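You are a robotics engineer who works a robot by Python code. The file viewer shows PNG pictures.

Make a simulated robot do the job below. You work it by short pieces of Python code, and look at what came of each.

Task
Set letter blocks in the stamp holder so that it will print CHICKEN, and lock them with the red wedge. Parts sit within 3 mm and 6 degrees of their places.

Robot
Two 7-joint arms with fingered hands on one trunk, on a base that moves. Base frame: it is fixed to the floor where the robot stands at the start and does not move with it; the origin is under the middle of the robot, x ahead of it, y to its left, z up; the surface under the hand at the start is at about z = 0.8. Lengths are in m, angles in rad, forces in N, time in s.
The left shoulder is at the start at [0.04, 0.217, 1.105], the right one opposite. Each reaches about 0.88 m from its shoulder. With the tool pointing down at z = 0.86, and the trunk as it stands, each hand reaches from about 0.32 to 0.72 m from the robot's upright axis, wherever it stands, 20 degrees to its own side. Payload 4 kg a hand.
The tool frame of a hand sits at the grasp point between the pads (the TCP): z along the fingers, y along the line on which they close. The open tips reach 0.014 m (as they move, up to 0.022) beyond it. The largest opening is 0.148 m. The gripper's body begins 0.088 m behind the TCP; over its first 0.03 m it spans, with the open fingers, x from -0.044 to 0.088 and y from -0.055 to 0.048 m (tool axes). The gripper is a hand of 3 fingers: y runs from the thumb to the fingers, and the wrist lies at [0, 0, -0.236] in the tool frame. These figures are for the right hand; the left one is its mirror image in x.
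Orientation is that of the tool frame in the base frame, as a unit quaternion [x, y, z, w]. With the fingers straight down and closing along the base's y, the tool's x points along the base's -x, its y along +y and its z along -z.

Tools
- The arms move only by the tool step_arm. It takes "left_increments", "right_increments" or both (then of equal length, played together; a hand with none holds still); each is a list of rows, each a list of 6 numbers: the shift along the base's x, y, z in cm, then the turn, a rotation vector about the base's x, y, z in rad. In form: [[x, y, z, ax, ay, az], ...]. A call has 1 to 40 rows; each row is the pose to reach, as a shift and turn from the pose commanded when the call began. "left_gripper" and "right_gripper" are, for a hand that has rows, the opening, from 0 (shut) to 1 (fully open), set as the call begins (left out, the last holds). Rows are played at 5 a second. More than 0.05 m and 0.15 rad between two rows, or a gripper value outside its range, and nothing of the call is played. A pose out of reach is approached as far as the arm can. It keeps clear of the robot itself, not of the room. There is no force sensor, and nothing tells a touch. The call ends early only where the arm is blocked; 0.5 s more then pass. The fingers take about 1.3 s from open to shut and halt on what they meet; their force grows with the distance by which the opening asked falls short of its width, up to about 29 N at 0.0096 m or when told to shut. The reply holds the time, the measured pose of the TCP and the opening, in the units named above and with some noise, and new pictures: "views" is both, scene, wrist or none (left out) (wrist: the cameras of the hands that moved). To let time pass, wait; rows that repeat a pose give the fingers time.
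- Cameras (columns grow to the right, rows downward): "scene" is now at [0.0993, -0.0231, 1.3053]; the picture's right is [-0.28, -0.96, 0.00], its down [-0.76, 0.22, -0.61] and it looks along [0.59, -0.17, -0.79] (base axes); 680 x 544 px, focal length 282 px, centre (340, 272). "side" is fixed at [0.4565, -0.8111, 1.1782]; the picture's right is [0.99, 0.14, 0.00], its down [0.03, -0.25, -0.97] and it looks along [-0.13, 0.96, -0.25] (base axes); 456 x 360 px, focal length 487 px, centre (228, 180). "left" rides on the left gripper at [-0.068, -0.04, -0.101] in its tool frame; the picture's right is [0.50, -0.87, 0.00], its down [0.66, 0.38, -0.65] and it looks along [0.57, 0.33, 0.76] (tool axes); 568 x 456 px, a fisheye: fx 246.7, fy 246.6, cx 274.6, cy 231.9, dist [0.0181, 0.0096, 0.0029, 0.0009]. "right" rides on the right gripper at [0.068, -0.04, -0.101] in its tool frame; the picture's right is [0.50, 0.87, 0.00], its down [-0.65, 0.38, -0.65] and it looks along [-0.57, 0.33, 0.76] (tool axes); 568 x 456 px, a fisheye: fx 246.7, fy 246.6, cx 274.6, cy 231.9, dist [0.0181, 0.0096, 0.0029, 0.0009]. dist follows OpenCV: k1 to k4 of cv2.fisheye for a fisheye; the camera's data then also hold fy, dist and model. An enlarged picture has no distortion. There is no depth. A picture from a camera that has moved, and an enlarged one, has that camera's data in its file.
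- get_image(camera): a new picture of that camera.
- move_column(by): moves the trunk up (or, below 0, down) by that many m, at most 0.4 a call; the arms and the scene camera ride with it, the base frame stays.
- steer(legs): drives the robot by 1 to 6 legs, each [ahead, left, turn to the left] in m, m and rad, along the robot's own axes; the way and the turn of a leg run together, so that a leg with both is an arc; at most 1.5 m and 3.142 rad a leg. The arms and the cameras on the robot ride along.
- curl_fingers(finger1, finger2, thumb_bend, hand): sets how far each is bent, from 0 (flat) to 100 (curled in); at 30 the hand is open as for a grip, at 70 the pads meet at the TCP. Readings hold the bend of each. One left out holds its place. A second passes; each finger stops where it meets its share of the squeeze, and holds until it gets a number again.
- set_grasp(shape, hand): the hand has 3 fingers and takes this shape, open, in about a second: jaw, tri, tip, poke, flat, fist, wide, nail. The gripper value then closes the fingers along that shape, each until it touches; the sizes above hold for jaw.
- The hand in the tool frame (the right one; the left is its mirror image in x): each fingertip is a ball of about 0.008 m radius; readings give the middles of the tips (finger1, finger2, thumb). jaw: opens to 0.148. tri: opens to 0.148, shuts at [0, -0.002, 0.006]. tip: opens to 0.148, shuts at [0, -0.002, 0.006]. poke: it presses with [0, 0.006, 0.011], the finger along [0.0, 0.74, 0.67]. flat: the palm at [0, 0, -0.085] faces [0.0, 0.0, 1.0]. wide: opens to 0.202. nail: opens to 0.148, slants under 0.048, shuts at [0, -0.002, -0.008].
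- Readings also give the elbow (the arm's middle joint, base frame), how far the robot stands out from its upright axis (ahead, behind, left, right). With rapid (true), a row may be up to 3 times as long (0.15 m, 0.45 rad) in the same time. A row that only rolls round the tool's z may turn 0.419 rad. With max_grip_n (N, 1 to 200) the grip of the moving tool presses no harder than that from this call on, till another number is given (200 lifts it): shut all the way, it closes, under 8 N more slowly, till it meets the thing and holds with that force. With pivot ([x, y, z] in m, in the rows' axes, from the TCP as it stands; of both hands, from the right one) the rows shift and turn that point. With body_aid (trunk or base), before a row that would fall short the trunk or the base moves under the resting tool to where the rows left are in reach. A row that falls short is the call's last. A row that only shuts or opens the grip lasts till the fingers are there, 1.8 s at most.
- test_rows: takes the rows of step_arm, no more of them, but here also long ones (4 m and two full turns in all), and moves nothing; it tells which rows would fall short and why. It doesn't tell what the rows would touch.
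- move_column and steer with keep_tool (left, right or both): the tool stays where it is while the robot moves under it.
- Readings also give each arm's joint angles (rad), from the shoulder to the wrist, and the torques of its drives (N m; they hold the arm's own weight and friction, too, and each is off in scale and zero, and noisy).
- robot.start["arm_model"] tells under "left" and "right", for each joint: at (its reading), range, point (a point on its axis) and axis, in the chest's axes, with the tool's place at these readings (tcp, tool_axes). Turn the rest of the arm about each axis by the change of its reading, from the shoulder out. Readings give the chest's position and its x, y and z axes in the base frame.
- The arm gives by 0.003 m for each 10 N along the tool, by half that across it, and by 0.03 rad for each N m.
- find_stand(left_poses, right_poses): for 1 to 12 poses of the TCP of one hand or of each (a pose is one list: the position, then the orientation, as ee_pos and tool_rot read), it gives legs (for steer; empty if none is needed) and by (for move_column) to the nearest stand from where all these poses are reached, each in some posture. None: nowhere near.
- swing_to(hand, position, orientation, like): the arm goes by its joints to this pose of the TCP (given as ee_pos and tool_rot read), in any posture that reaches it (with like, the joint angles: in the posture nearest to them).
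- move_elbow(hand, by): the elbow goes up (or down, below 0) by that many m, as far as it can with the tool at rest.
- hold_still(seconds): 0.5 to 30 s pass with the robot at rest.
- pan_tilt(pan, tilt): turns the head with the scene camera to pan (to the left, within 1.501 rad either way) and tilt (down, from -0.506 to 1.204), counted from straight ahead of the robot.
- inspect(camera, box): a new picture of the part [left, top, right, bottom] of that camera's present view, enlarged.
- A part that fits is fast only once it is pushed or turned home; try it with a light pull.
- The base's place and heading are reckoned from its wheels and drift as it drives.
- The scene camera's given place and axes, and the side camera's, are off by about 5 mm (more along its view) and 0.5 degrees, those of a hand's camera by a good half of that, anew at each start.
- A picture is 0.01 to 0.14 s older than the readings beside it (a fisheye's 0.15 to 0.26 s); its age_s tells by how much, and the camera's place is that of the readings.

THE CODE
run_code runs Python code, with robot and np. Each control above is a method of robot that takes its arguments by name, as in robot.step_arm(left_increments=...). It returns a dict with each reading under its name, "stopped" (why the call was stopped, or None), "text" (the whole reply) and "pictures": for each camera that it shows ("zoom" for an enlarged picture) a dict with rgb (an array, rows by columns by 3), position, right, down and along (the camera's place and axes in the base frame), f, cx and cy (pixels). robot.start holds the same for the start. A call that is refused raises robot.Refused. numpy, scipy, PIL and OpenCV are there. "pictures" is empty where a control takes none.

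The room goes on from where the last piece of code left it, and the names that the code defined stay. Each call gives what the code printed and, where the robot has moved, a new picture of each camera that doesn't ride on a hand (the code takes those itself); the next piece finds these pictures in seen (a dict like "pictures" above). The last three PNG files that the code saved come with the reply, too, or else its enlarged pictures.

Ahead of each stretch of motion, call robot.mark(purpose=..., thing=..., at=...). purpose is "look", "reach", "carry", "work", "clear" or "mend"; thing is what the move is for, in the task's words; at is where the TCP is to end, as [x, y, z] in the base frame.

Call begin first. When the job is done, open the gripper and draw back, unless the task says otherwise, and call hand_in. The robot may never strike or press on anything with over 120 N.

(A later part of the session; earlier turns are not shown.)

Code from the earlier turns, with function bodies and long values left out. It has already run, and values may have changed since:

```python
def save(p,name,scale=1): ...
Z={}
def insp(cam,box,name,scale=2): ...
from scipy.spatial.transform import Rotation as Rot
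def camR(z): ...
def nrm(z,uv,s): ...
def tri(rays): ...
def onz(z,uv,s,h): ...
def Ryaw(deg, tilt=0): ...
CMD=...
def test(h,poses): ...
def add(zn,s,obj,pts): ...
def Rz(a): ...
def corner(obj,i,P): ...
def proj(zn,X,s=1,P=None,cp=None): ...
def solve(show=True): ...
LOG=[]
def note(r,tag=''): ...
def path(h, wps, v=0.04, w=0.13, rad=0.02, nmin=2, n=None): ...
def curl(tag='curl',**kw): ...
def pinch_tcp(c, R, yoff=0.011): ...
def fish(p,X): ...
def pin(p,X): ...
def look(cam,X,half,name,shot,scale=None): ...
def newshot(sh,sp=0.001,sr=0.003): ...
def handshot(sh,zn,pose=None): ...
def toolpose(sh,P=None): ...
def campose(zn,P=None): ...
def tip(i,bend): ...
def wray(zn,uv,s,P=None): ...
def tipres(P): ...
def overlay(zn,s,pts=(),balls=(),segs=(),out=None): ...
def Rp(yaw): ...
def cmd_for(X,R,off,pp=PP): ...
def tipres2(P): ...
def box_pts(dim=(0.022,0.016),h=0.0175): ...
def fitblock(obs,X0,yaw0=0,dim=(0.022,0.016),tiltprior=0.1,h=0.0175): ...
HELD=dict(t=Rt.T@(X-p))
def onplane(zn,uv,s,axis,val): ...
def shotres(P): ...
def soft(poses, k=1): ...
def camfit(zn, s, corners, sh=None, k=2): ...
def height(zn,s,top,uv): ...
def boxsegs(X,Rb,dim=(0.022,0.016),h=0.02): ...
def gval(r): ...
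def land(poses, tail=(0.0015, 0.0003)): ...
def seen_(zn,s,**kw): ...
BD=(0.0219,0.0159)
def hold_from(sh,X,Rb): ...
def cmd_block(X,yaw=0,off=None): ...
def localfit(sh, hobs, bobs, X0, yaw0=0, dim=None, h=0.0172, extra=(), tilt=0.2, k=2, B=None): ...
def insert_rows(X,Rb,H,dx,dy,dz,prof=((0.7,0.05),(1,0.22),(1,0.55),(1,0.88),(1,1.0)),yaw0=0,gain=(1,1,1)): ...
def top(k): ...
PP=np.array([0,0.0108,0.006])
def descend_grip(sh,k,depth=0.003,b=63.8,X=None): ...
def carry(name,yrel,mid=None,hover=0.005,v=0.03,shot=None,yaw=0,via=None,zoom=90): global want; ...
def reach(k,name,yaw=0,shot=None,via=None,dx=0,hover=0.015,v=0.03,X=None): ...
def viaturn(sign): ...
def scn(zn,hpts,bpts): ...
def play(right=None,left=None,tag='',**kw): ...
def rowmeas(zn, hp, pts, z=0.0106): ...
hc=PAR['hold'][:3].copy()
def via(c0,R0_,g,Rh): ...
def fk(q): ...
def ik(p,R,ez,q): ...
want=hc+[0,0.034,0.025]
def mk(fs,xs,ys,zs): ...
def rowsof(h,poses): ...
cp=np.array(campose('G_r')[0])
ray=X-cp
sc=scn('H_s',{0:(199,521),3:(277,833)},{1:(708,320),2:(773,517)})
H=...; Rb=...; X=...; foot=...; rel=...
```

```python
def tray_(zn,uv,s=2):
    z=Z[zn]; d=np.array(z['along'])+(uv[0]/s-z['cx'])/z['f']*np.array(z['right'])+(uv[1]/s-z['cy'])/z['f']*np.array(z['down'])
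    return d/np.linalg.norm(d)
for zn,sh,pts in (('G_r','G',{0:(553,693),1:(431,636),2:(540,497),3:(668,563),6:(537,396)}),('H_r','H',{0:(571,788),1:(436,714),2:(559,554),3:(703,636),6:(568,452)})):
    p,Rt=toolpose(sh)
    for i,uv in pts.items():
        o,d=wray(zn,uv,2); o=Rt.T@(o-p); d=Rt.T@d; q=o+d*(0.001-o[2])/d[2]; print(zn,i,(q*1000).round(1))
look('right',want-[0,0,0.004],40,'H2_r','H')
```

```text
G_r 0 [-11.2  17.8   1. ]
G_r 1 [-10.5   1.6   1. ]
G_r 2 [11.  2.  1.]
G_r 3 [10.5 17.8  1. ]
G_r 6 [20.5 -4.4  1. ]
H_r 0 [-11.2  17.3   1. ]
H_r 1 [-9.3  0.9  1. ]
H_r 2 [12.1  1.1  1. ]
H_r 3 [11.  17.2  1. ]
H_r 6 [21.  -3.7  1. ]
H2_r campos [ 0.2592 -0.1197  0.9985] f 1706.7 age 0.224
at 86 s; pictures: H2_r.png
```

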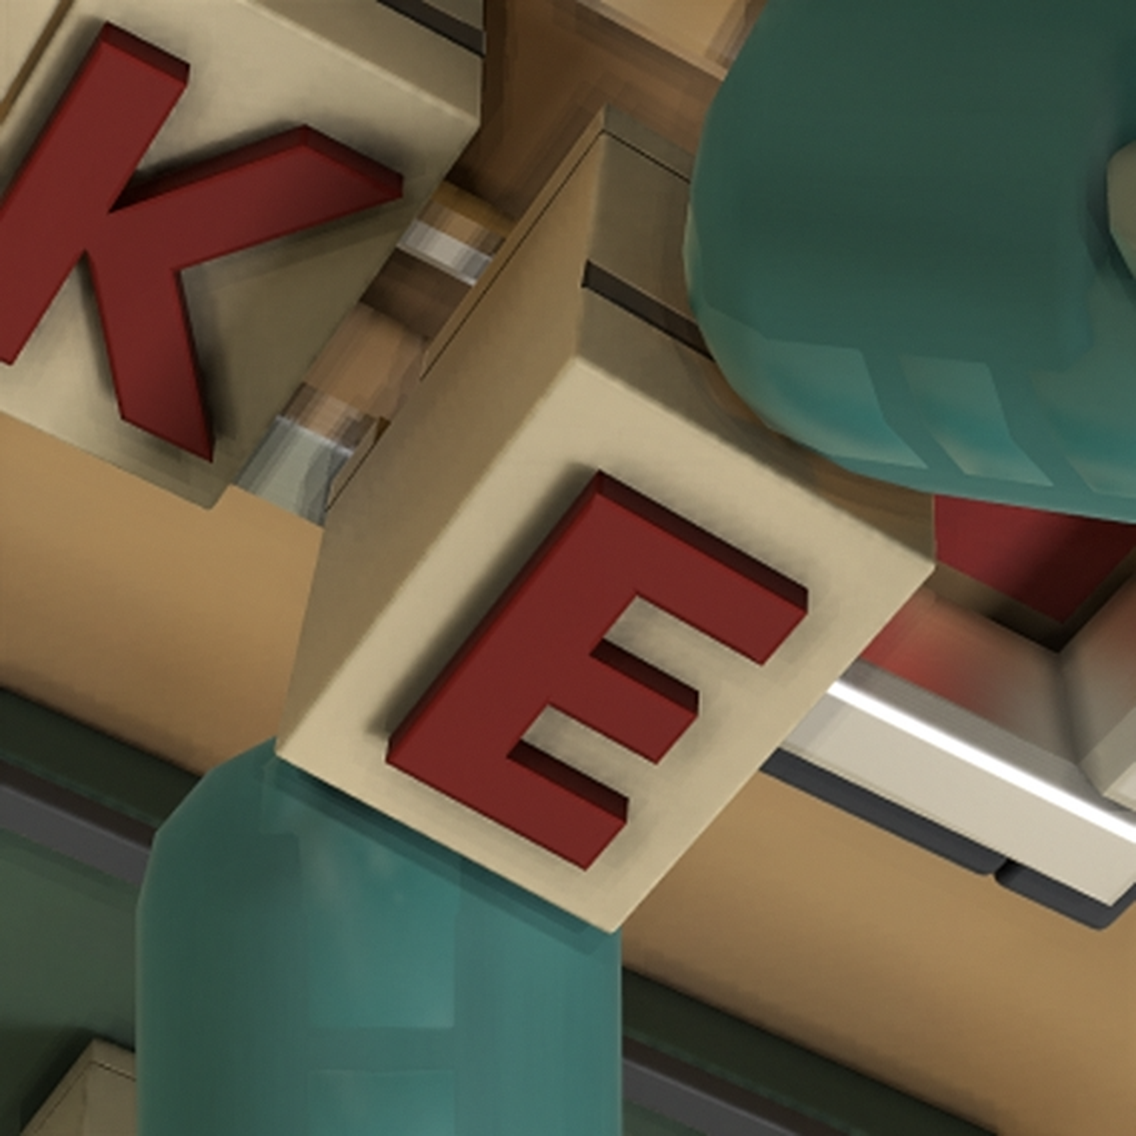

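```python
rows=insert_rows(X,Rb,H,-foot[0]*0.8,-0.0012,0.0148-rel[2],prof=((0.7,0.15),(1,0.45),(1,0.8),(1,1.0)),gain=(0.5,0.7,0.8))
pe,Re=rows[-1]
rows+= [(pe+[0,-d,0],Re) for d in (0.0014,0.0028,0.0037,0.0040)]
print(np.round(rowsof('right',rows),3))
play(right=rows,tag='insE')
want=hc+[0,0.0245,0.0148]
look('right',want-[0,0,0.004],80,'J_r','J'); look('side',want-[0,0,0.006],30,'J_d','J'); look('scene',want-[0,0,0.004],30,'J_s','cJ')
```

```text
[[ 0.003 -0.023 -0.108 -0.028 -0.     0.003]
 [ 0.004 -0.032 -0.377 -0.04  -0.001  0.004]
 [ 0.004 -0.032 -0.705 -0.04  -0.001  0.004]
 [ 0.004 -0.032 -0.893 -0.04  -0.001  0.004]
 [ 0.004 -0.172 -0.893 -0.04  -0.001  0.004]
 [ 0.004 -0.312 -0.893 -0.04  -0.001  0.004]
 [ 0.004 -0.402 -0.893 -0.04  -0.001  0.004]
 [ 0.004 -0.432 -0.893 -0.04  -0.001  0.004]]
insE t 88.5 stop None pos [ 0.3296 -0.0889  0.889 ] err mm [-2.3  1.4  1.3] rot err deg [0.06 0.07 0.26]
   bend [63.0, 63.0, 16.0] tips [[0.0189, 0.012, 0.006], [-0.018, 0.0103, 0.0068], [-0.0001, -0.1081, -0.0098]] w 0.1075 chest [0.0041, 0.0009, 1.101]
J_r campos [ 0.2602 -0.1212  0.9924] f 801.0 age 0.242
J_d campos [ 0.4565 -0.8111  1.1782] f 2921.8 age 0.082
J_s campos [ 0.0996 -0.0211  1.3017] f 2560.5 age 0.029
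at 89 s; pictures: scene, side, J_r.png, J_d.png, J_s.png
```

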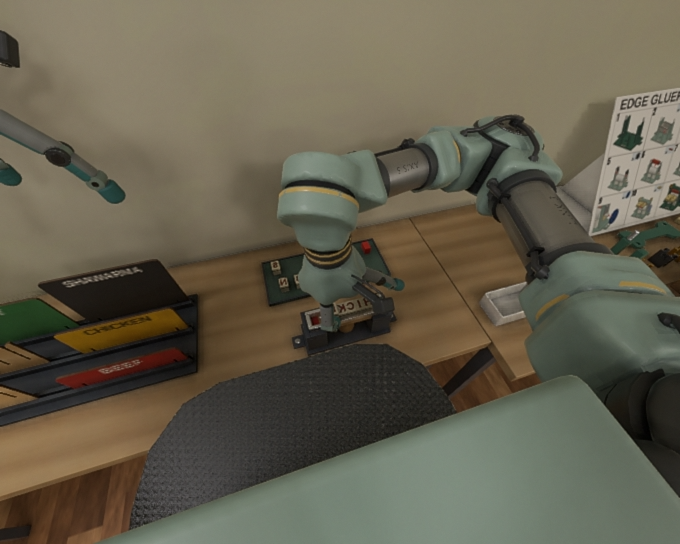

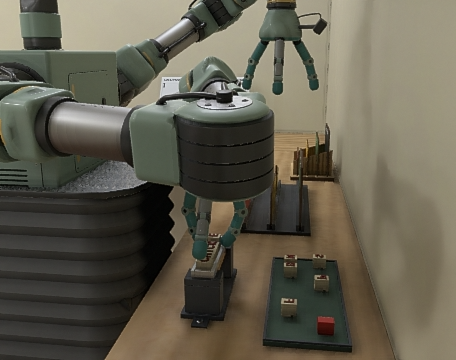

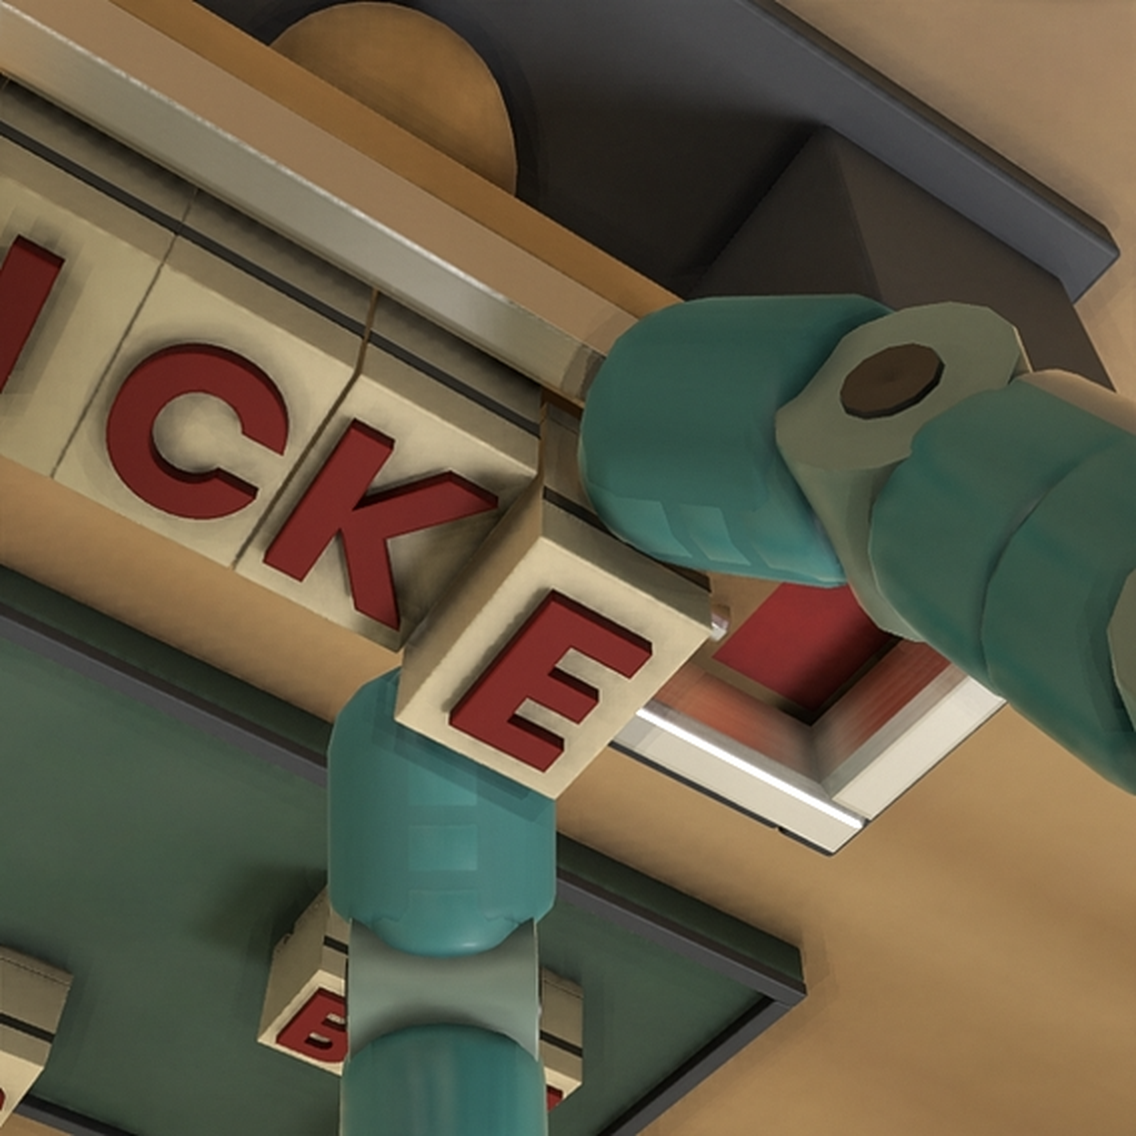

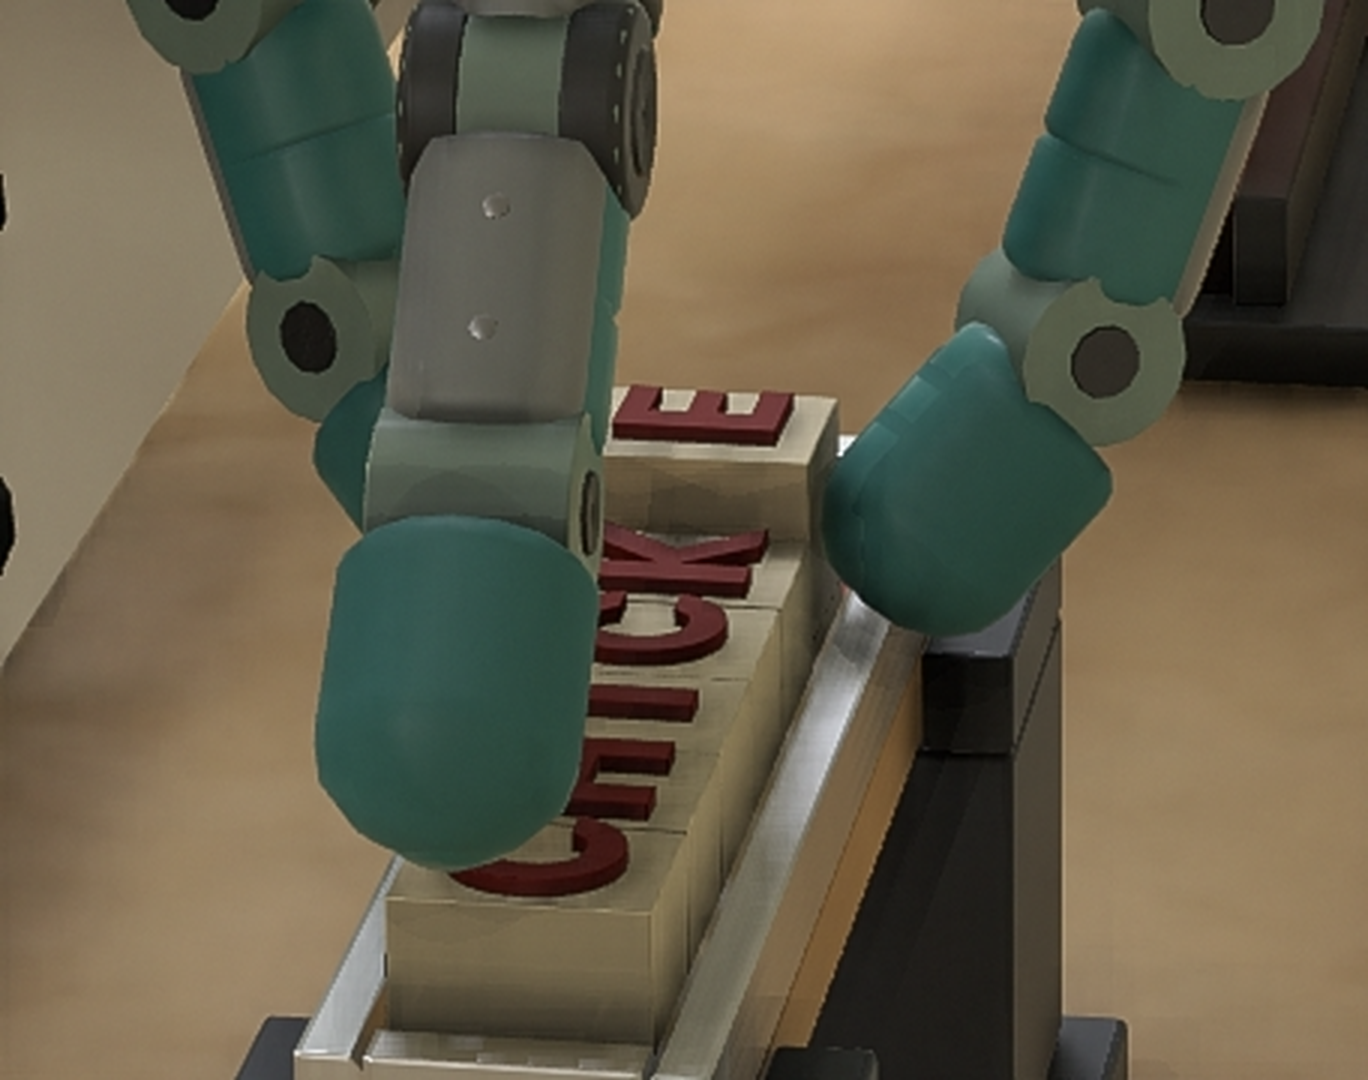

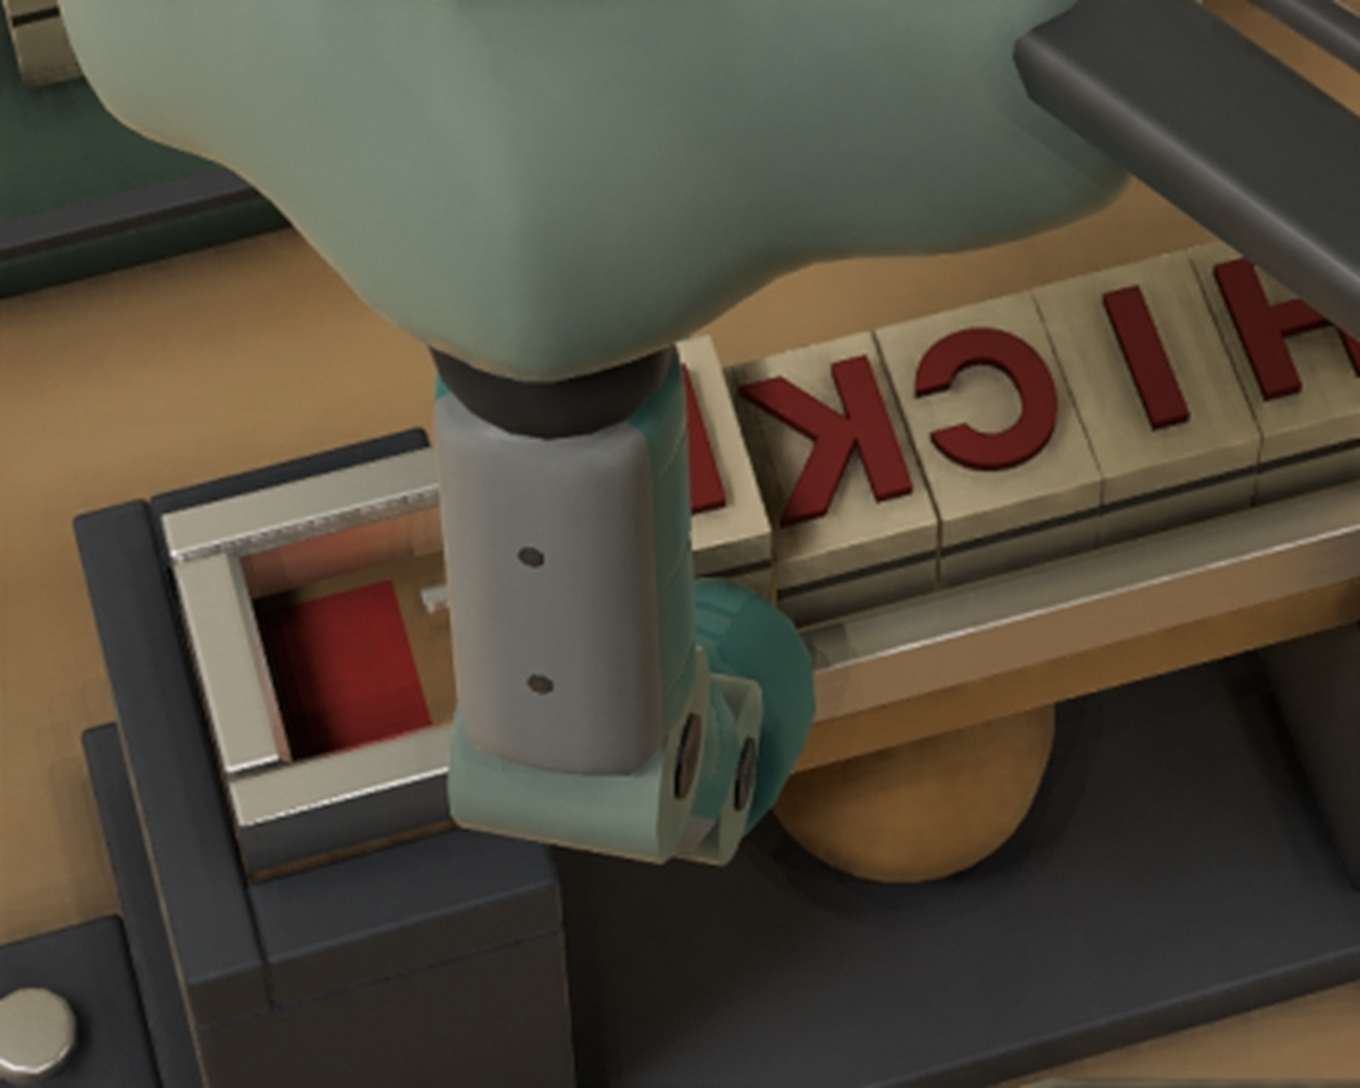

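```python
sc=scn('J_s',{0:(163,518),3:(241,829)},{1:(711,337),2:(772,534)})
X,Rb,H,rel,foot=localfit('J',[('J_r',2,{0:(835,853)})],[('J_r',2,{0:(555,798),1:(396,719),2:(543,537),3:(712,633)}),('J_d',3,{0:(837,399),1:(809,466)}),sc],want,extra=[('J_r',2,'B',{1:(258,1040)})])
for n,uv in dict(KFL=(398,650),KFR=(238,568),KNR=(360,376),KNL=(536,474),CFR=(53,475),CNR=(167,265)).items():
    print(n,(Rz(-H[3])@(onplane('J_r',uv,2,2,H[2]+0.0107)-H[:3])*1000).round(1))
p,Rt=toolpose('J'); print((p+Rt@PP-H[:3])*1000)
```

```text
scene shift [-2.0761 -5.0242]
T [-0.0041  0.0011  0.0016  0.0022 -0.0007  0.004 ] holder shift mm [-0.36 -0.1 ] yaw 0.11 res [-0.  1. -0.  1. -0.  1.  1. -2.  1. -1. -0. -1. -1.  1. -3.  1. -2. -4. -1. -2.]
top rel [ 0.53 24.8  17.77] foot rel [ 1.05 25.17 -2.22] rot deg [ 1.1 -1.5 -1. ]
in tool [-1.99 10.83 -0.4 ]
KFL [10.4 15.5 10.7]
KFR [10.2 -0.1 10.7]
KNR [-11.4  -0.2  10.7]
KNL [-11.2  15.7  10.7]
CFR [ 10.2 -16.9  10.7]
CNR [-11.7 -16.5  10.7]
[-1.3878 24.2676 11.3562]
at 89 s; pictures: none, as the robot has not moved
```

```python
c0,R0_=CMD['right']
play(right=[(c0+[0.0010,0,-0.0006],R0_),(c0+[0.0014,0,-0.0013],R0_),(c0+[0.0015,0,-0.0015],R0_)],tag='insE2')
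look('right',want-[0,0,0.004],80,'K_r','K_'); look('side',want-[0,0,0.006],30,'K_d','K_')
```

```text
insE2 t 89.6 stop None pos [ 0.3302 -0.0882  0.8875] err mm [-3.2  2.1  1.3] rot err deg [0.18 0.19 0.37]
   bend [63.0, 63.0, 16.0] tips [[0.0187, 0.0096, 0.0061], [-0.0189, 0.0095, 0.007], [-0.0001, -0.1081, -0.0098]] w 0.107 chest [0.0038, 0.0009, 1.101]
K_r campos [ 0.262  -0.1217  0.9921] f 799.3 age 0.242
K_d campos [ 0.4565 -0.8111  1.1782] f 2921.8 age 0.049
at 90 s; pictures: scene, side, K_r.png, K_d.png
```

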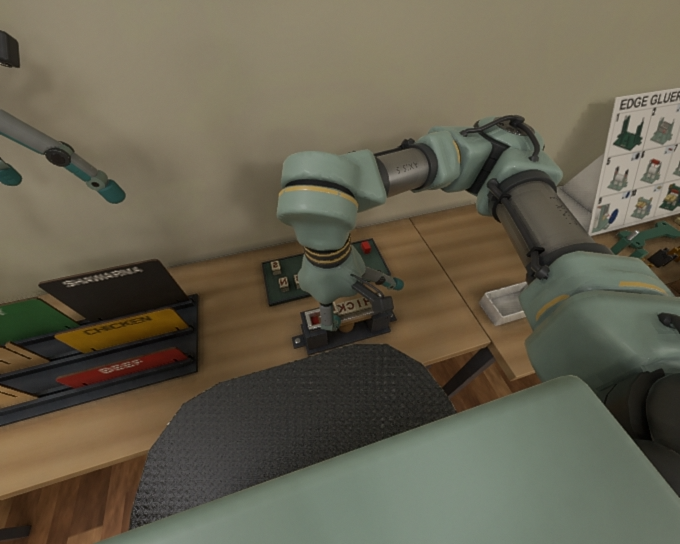

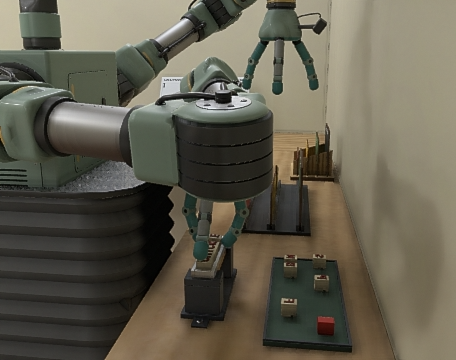

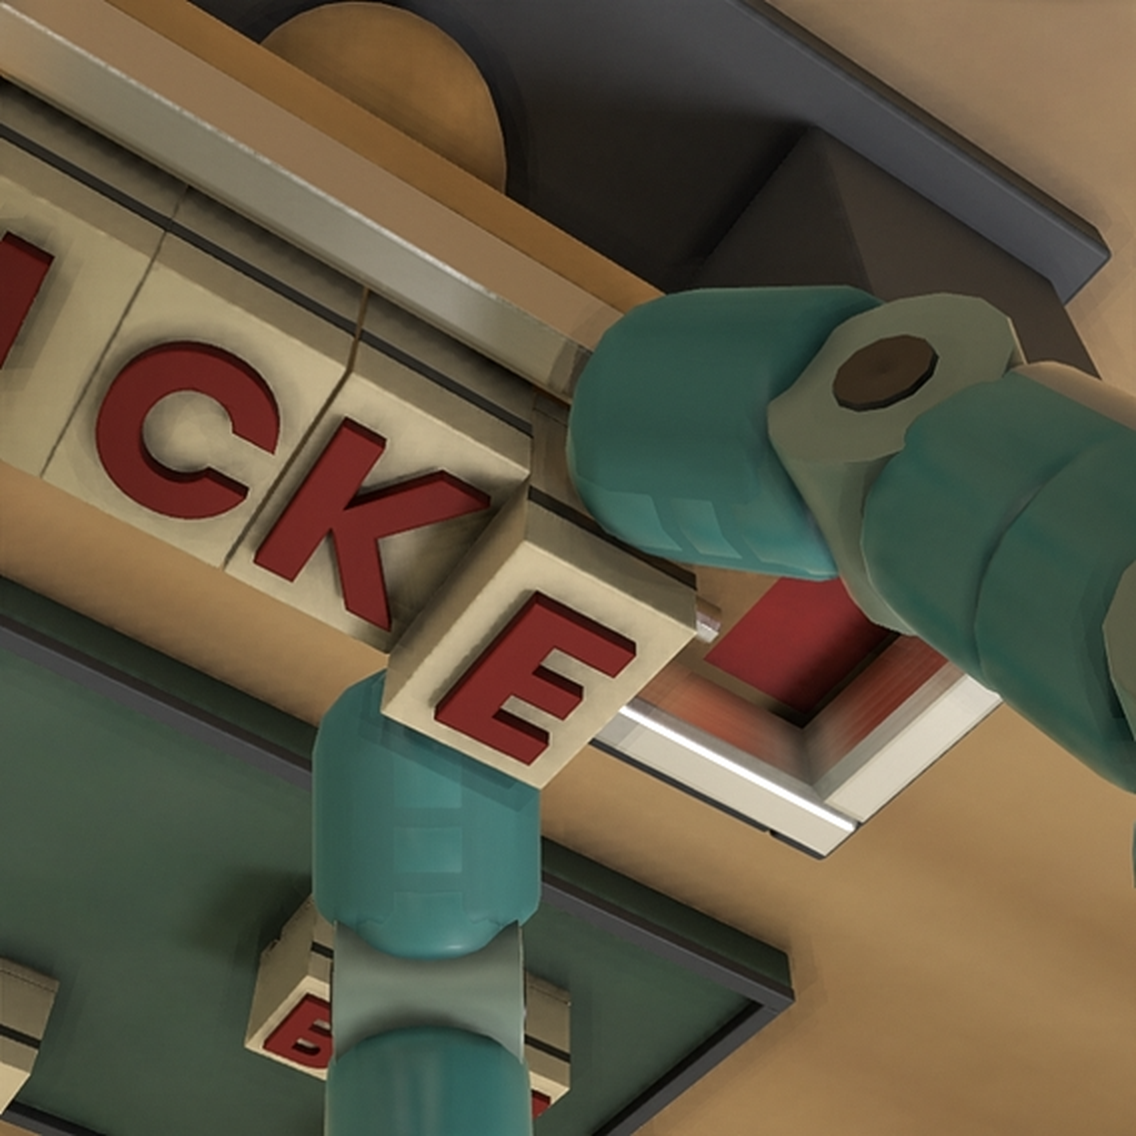

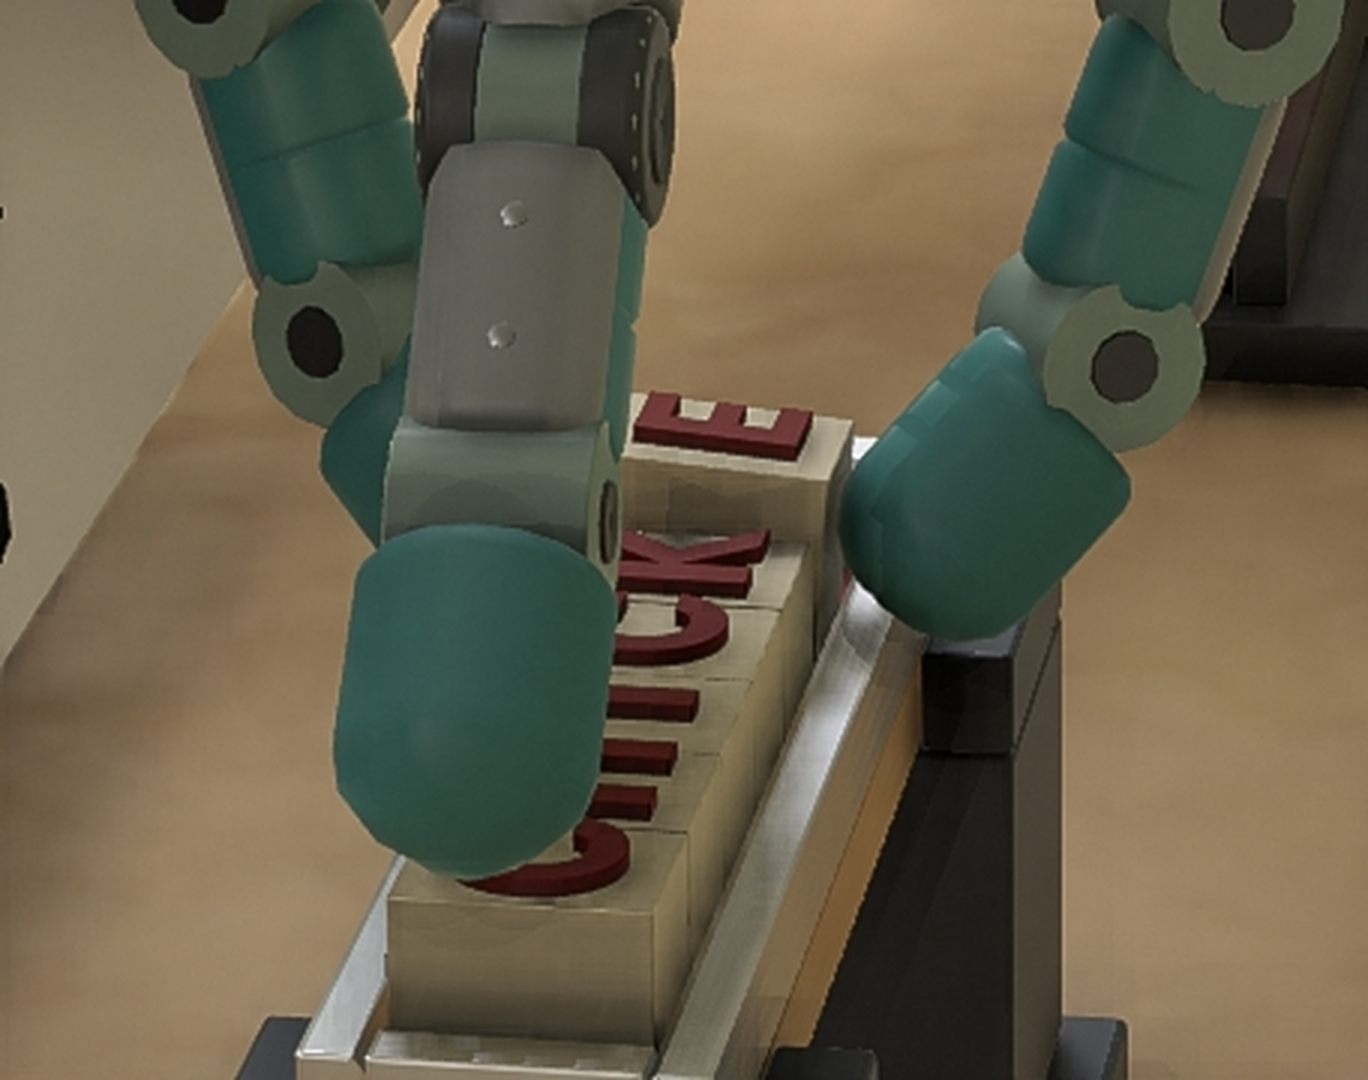

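```python
Pn=H[:3]+[-0.011,0.017,0.002]
look('right',Pn,24,'K2_r','K_'); look('scene',Pn+[0,0.004,0.004],16,'K2_s','cK'); look('side',H[:3]+[0.011,0.02,0.006],14,'K2_d','K_')
```

```text
K2_r campos [ 0.262  -0.1217  0.9921] f 2118.9 age 0.242
K2_s campos [ 0.0987 -0.021   1.3018] f 4518.5 age 0.03
K2_d campos [ 0.4565 -0.8111  1.1782] f 6261.0 age 0.049
at 90 s; pictures: K2_r.png, K2_s.png, K2_d.png
```

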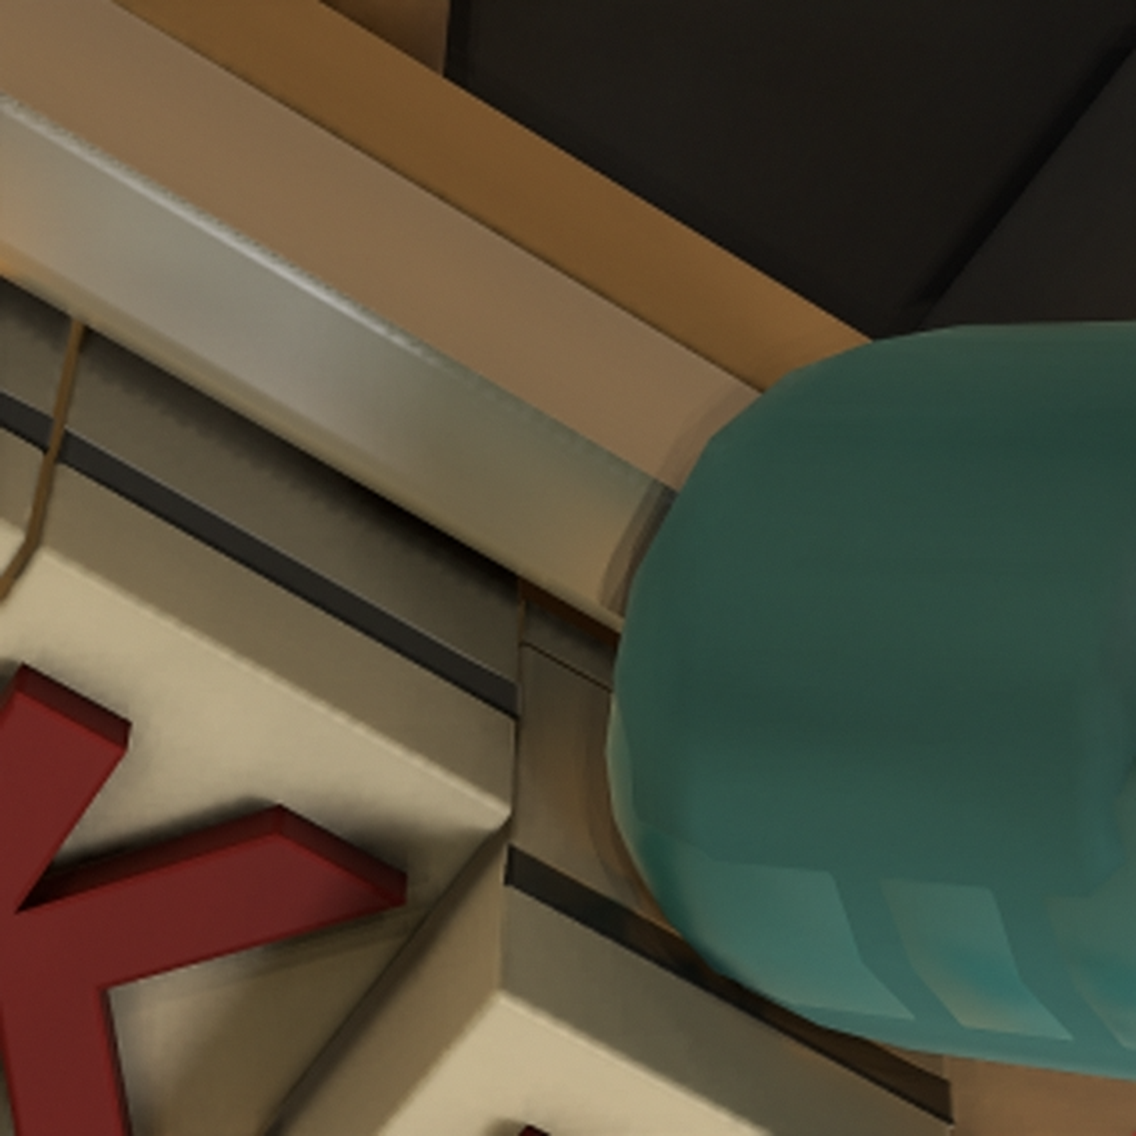

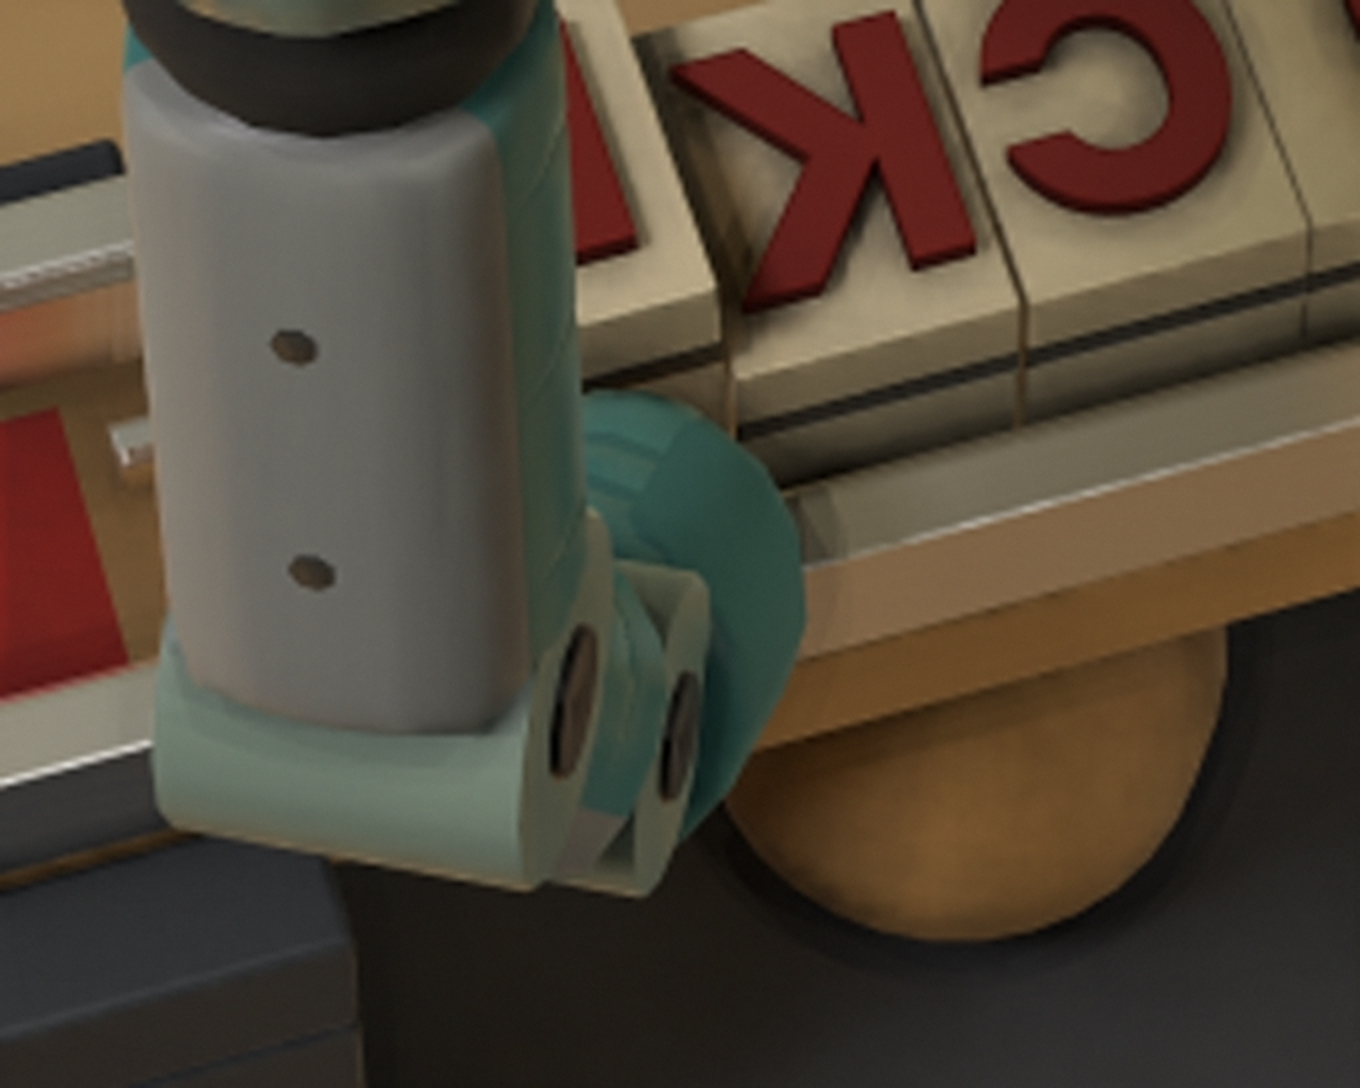

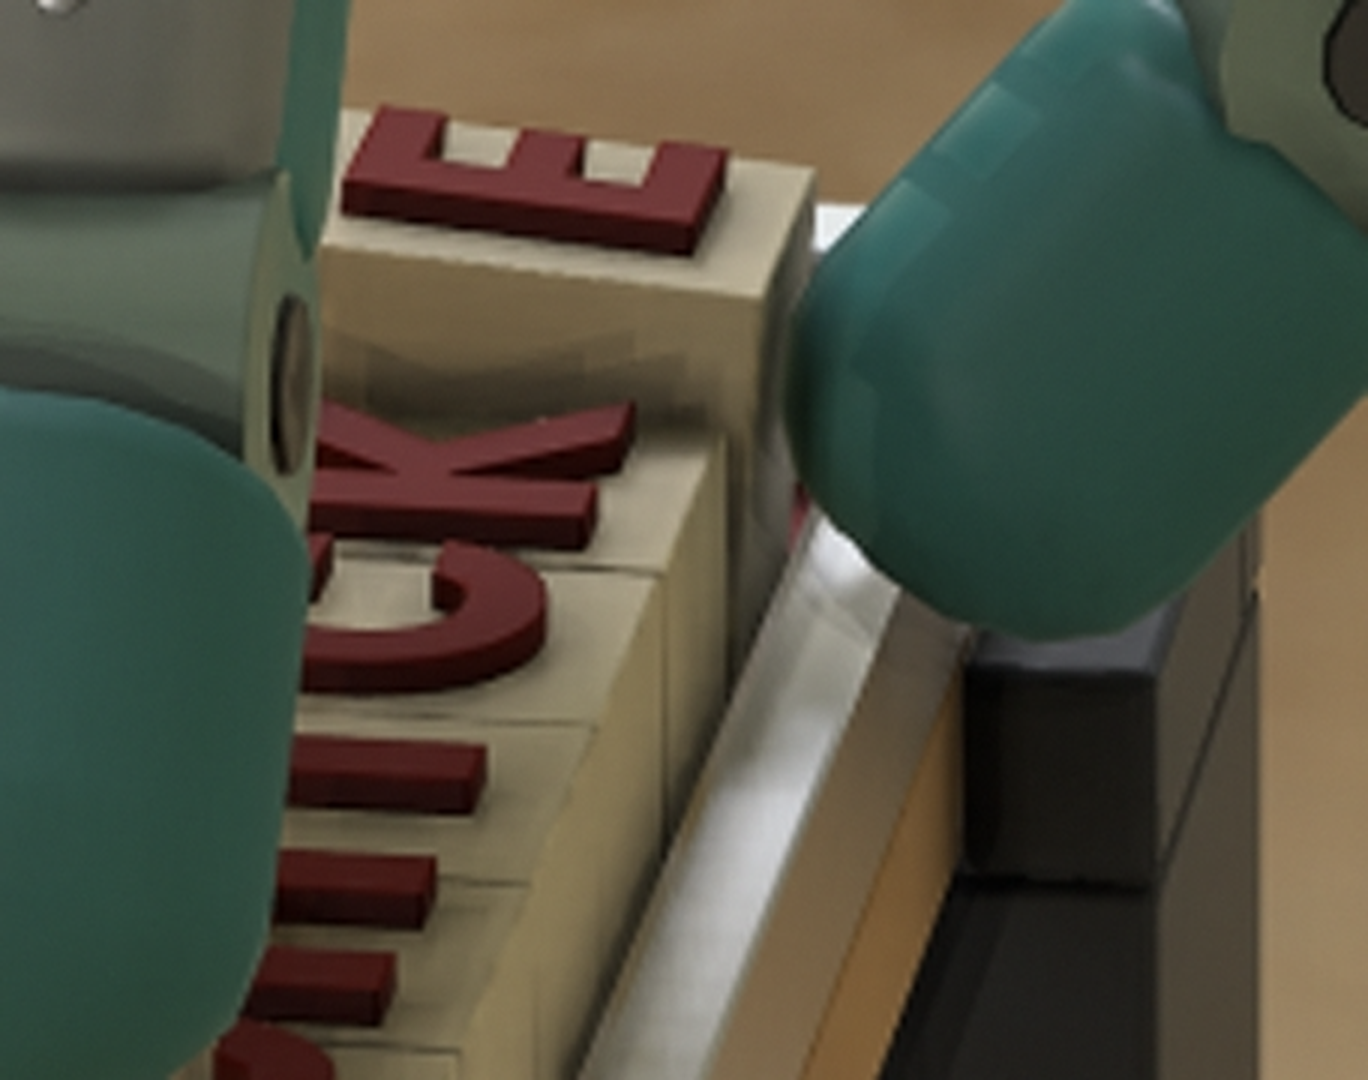

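```python
Bx=np.vstack([box_pts(BD,0.0172),box_pts(BD,0.020)[4:]])
X,Rb,H,rel,foot=localfit('K_',[('K_r',2,{0:(825,857)})],[('K_r',2,{0:(538,789),1:(383,711),2:(524,538),3:(697,630)}),('K2_r',2,{2:(499,992),6:(524,643)}),('K_d',3,{0:(852,420),1:(826,480)}),('K2_d',3,{0:(815,168),1:(762,298)})],want,extra=[('K_r',2,'B',{1:(246,1047)})],B=Bx)
for i in (4,5,6,7,8,9,10,11): print(i,(Rz(-H[3])@(X+Rb.apply(Bx[i])-H[:3])*1000).round(1), proj('K2_r',X+Rb.apply(Bx[i]),2).round(0))
for n,uv in dict(KFL=(387,651),KFR=(228,567),KNR=(353,372),KNL=(528,470),CFR=(43,477)).items():
    print(n,(Rz(-H[3])@(onplane('K_r',uv,2,2,H[2]+0.0107)-H[:3])*1000).round(1))
for n,uv in dict(rimIn=(524,575),rimIn2=(610,625),rimIn3=(0,275),rimOut=(650,490),rimOut2=(0,103)).items():
    print(n,(Rz(-H[3])@(onplane('K2_r',uv,2,2,H[2])-H[:3])*1000).round(1))
for n,uv in dict(KFL=(725,437),KFR=(658,574)).items():
    print(n,(Rz(-H[3])@(onplane('K2_d',uv,3,2,H[2]+0.0107)-H[:3])*1000).round(1))
for n,uv in dict(farIn=(735,690),farIn2=(580,1070),farOut=(890,610),farOut2=(700,1070)).items():
    print(n,(Rz(-H[3])@(onplane('K2_d',uv,3,2,H[2])-H[:3])*1000).round(1))
p,Rt=toolpose('K_'); print((p+Rt@PP-H[:3])*1000)
```

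```text
T [-0.0022  0.0017  0.0019  0.0008  0.0046  0.0064] holder shift mm [ 0.42 -0.3 ] yaw -0.21 res [ 1. -0. -1. -1.  4. -2. -1. -1.  1.  2.  1.  1. -1. -1. -1.  1.  2.  0.  1.  1.  1. -1. -3.  0.]
top rel [ 1.4  24.61 17.31] foot rel [-0.   24.21 -2.64] rot deg [-1.1  4.   0.1]
in tool [-0.41  9.78 -1.15]
4 [11.1 32.3 -0.8] [ 562. 1286.]
5 [11.2 16.4 -0.5] [ 174. 1090.]
6 [-10.7  16.3   1.1] [523. 644.]
7 [-10.8  32.2   0.8] [939. 876.]
8 [10.9 32.2 -3.6] [ 565. 1234.]
9 [11.  16.3 -3.3] [ 182. 1038.]
10 [-10.9  16.2  -1.7] [527. 593.]
11 [-11.   32.1  -2. ] [937. 823.]
KFL [11.1 15.9 10.7]
KFR [10.9  0.5 10.7]
KNR [-10.6   0.3  10.7]
KNL [-10.6  15.9  10.7]
CFR [ 11.2 -15.9  10.7]
rimIn [-12.2  15.3   0. ]
rimIn2 [-12.2  18.5   0. ]
rimIn3 [-12.1  -3.3   0. ]
rimOut [-16.7  16.9   0. ]
rimOut2 [-16.8  -5.9   0. ]
KFL [11.  16.1 10.7]
KFR [10.6  1.1 10.7]
farIn [11.5 14.8  0. ]
farIn2 [ 11.5 -24.2   0. ]
farOut [16.6 24.2  0. ]
farOut2 [ 16.2 -23.5   0. ]
[ 1.1607 25.0591 10.0951]
at 90 s; pictures: none, as the robot has not moved
```

```python
robot.mark(purpose='clear',thing='letter block E',at=list(map(float,CMD['right'][0])))
curl(finger1=61.2,finger2=61.2)
look('right',want-[0,0,0.004],80,'L_r','L_'); look('side',want-[0,0,0.006],30,'L_d','L_'); look('scene',want-[0,0,0.004],30,'L_s','cL')
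```

```text
curl t 90.9 stop None pos [ 0.3316 -0.0879  0.8873] err mm [-1.8  2.4  1.1] rot err deg [0.06 0.07 0.26]
   bend [63.0, 62.0, 16.0] tips [[0.0183, 0.0103, 0.0052], [-0.021, 0.0108, 0.0056], [-0.0001, -0.1081, -0.0098]] w 0.1071 chest [0.0043, 0.0008, 1.1009]
L_r campos [ 0.2615 -0.1206  0.9902] f 801.0 age 0.243
L_d campos [ 0.4565 -0.8111  1.1782] f 2921.8 age 0.083
L_s campos [ 0.0993 -0.0212  1.3017] f 2560.5 age 0.03
at 91 s; pictures: scene, side, L_r.png, L_d.png, L_s.png
```

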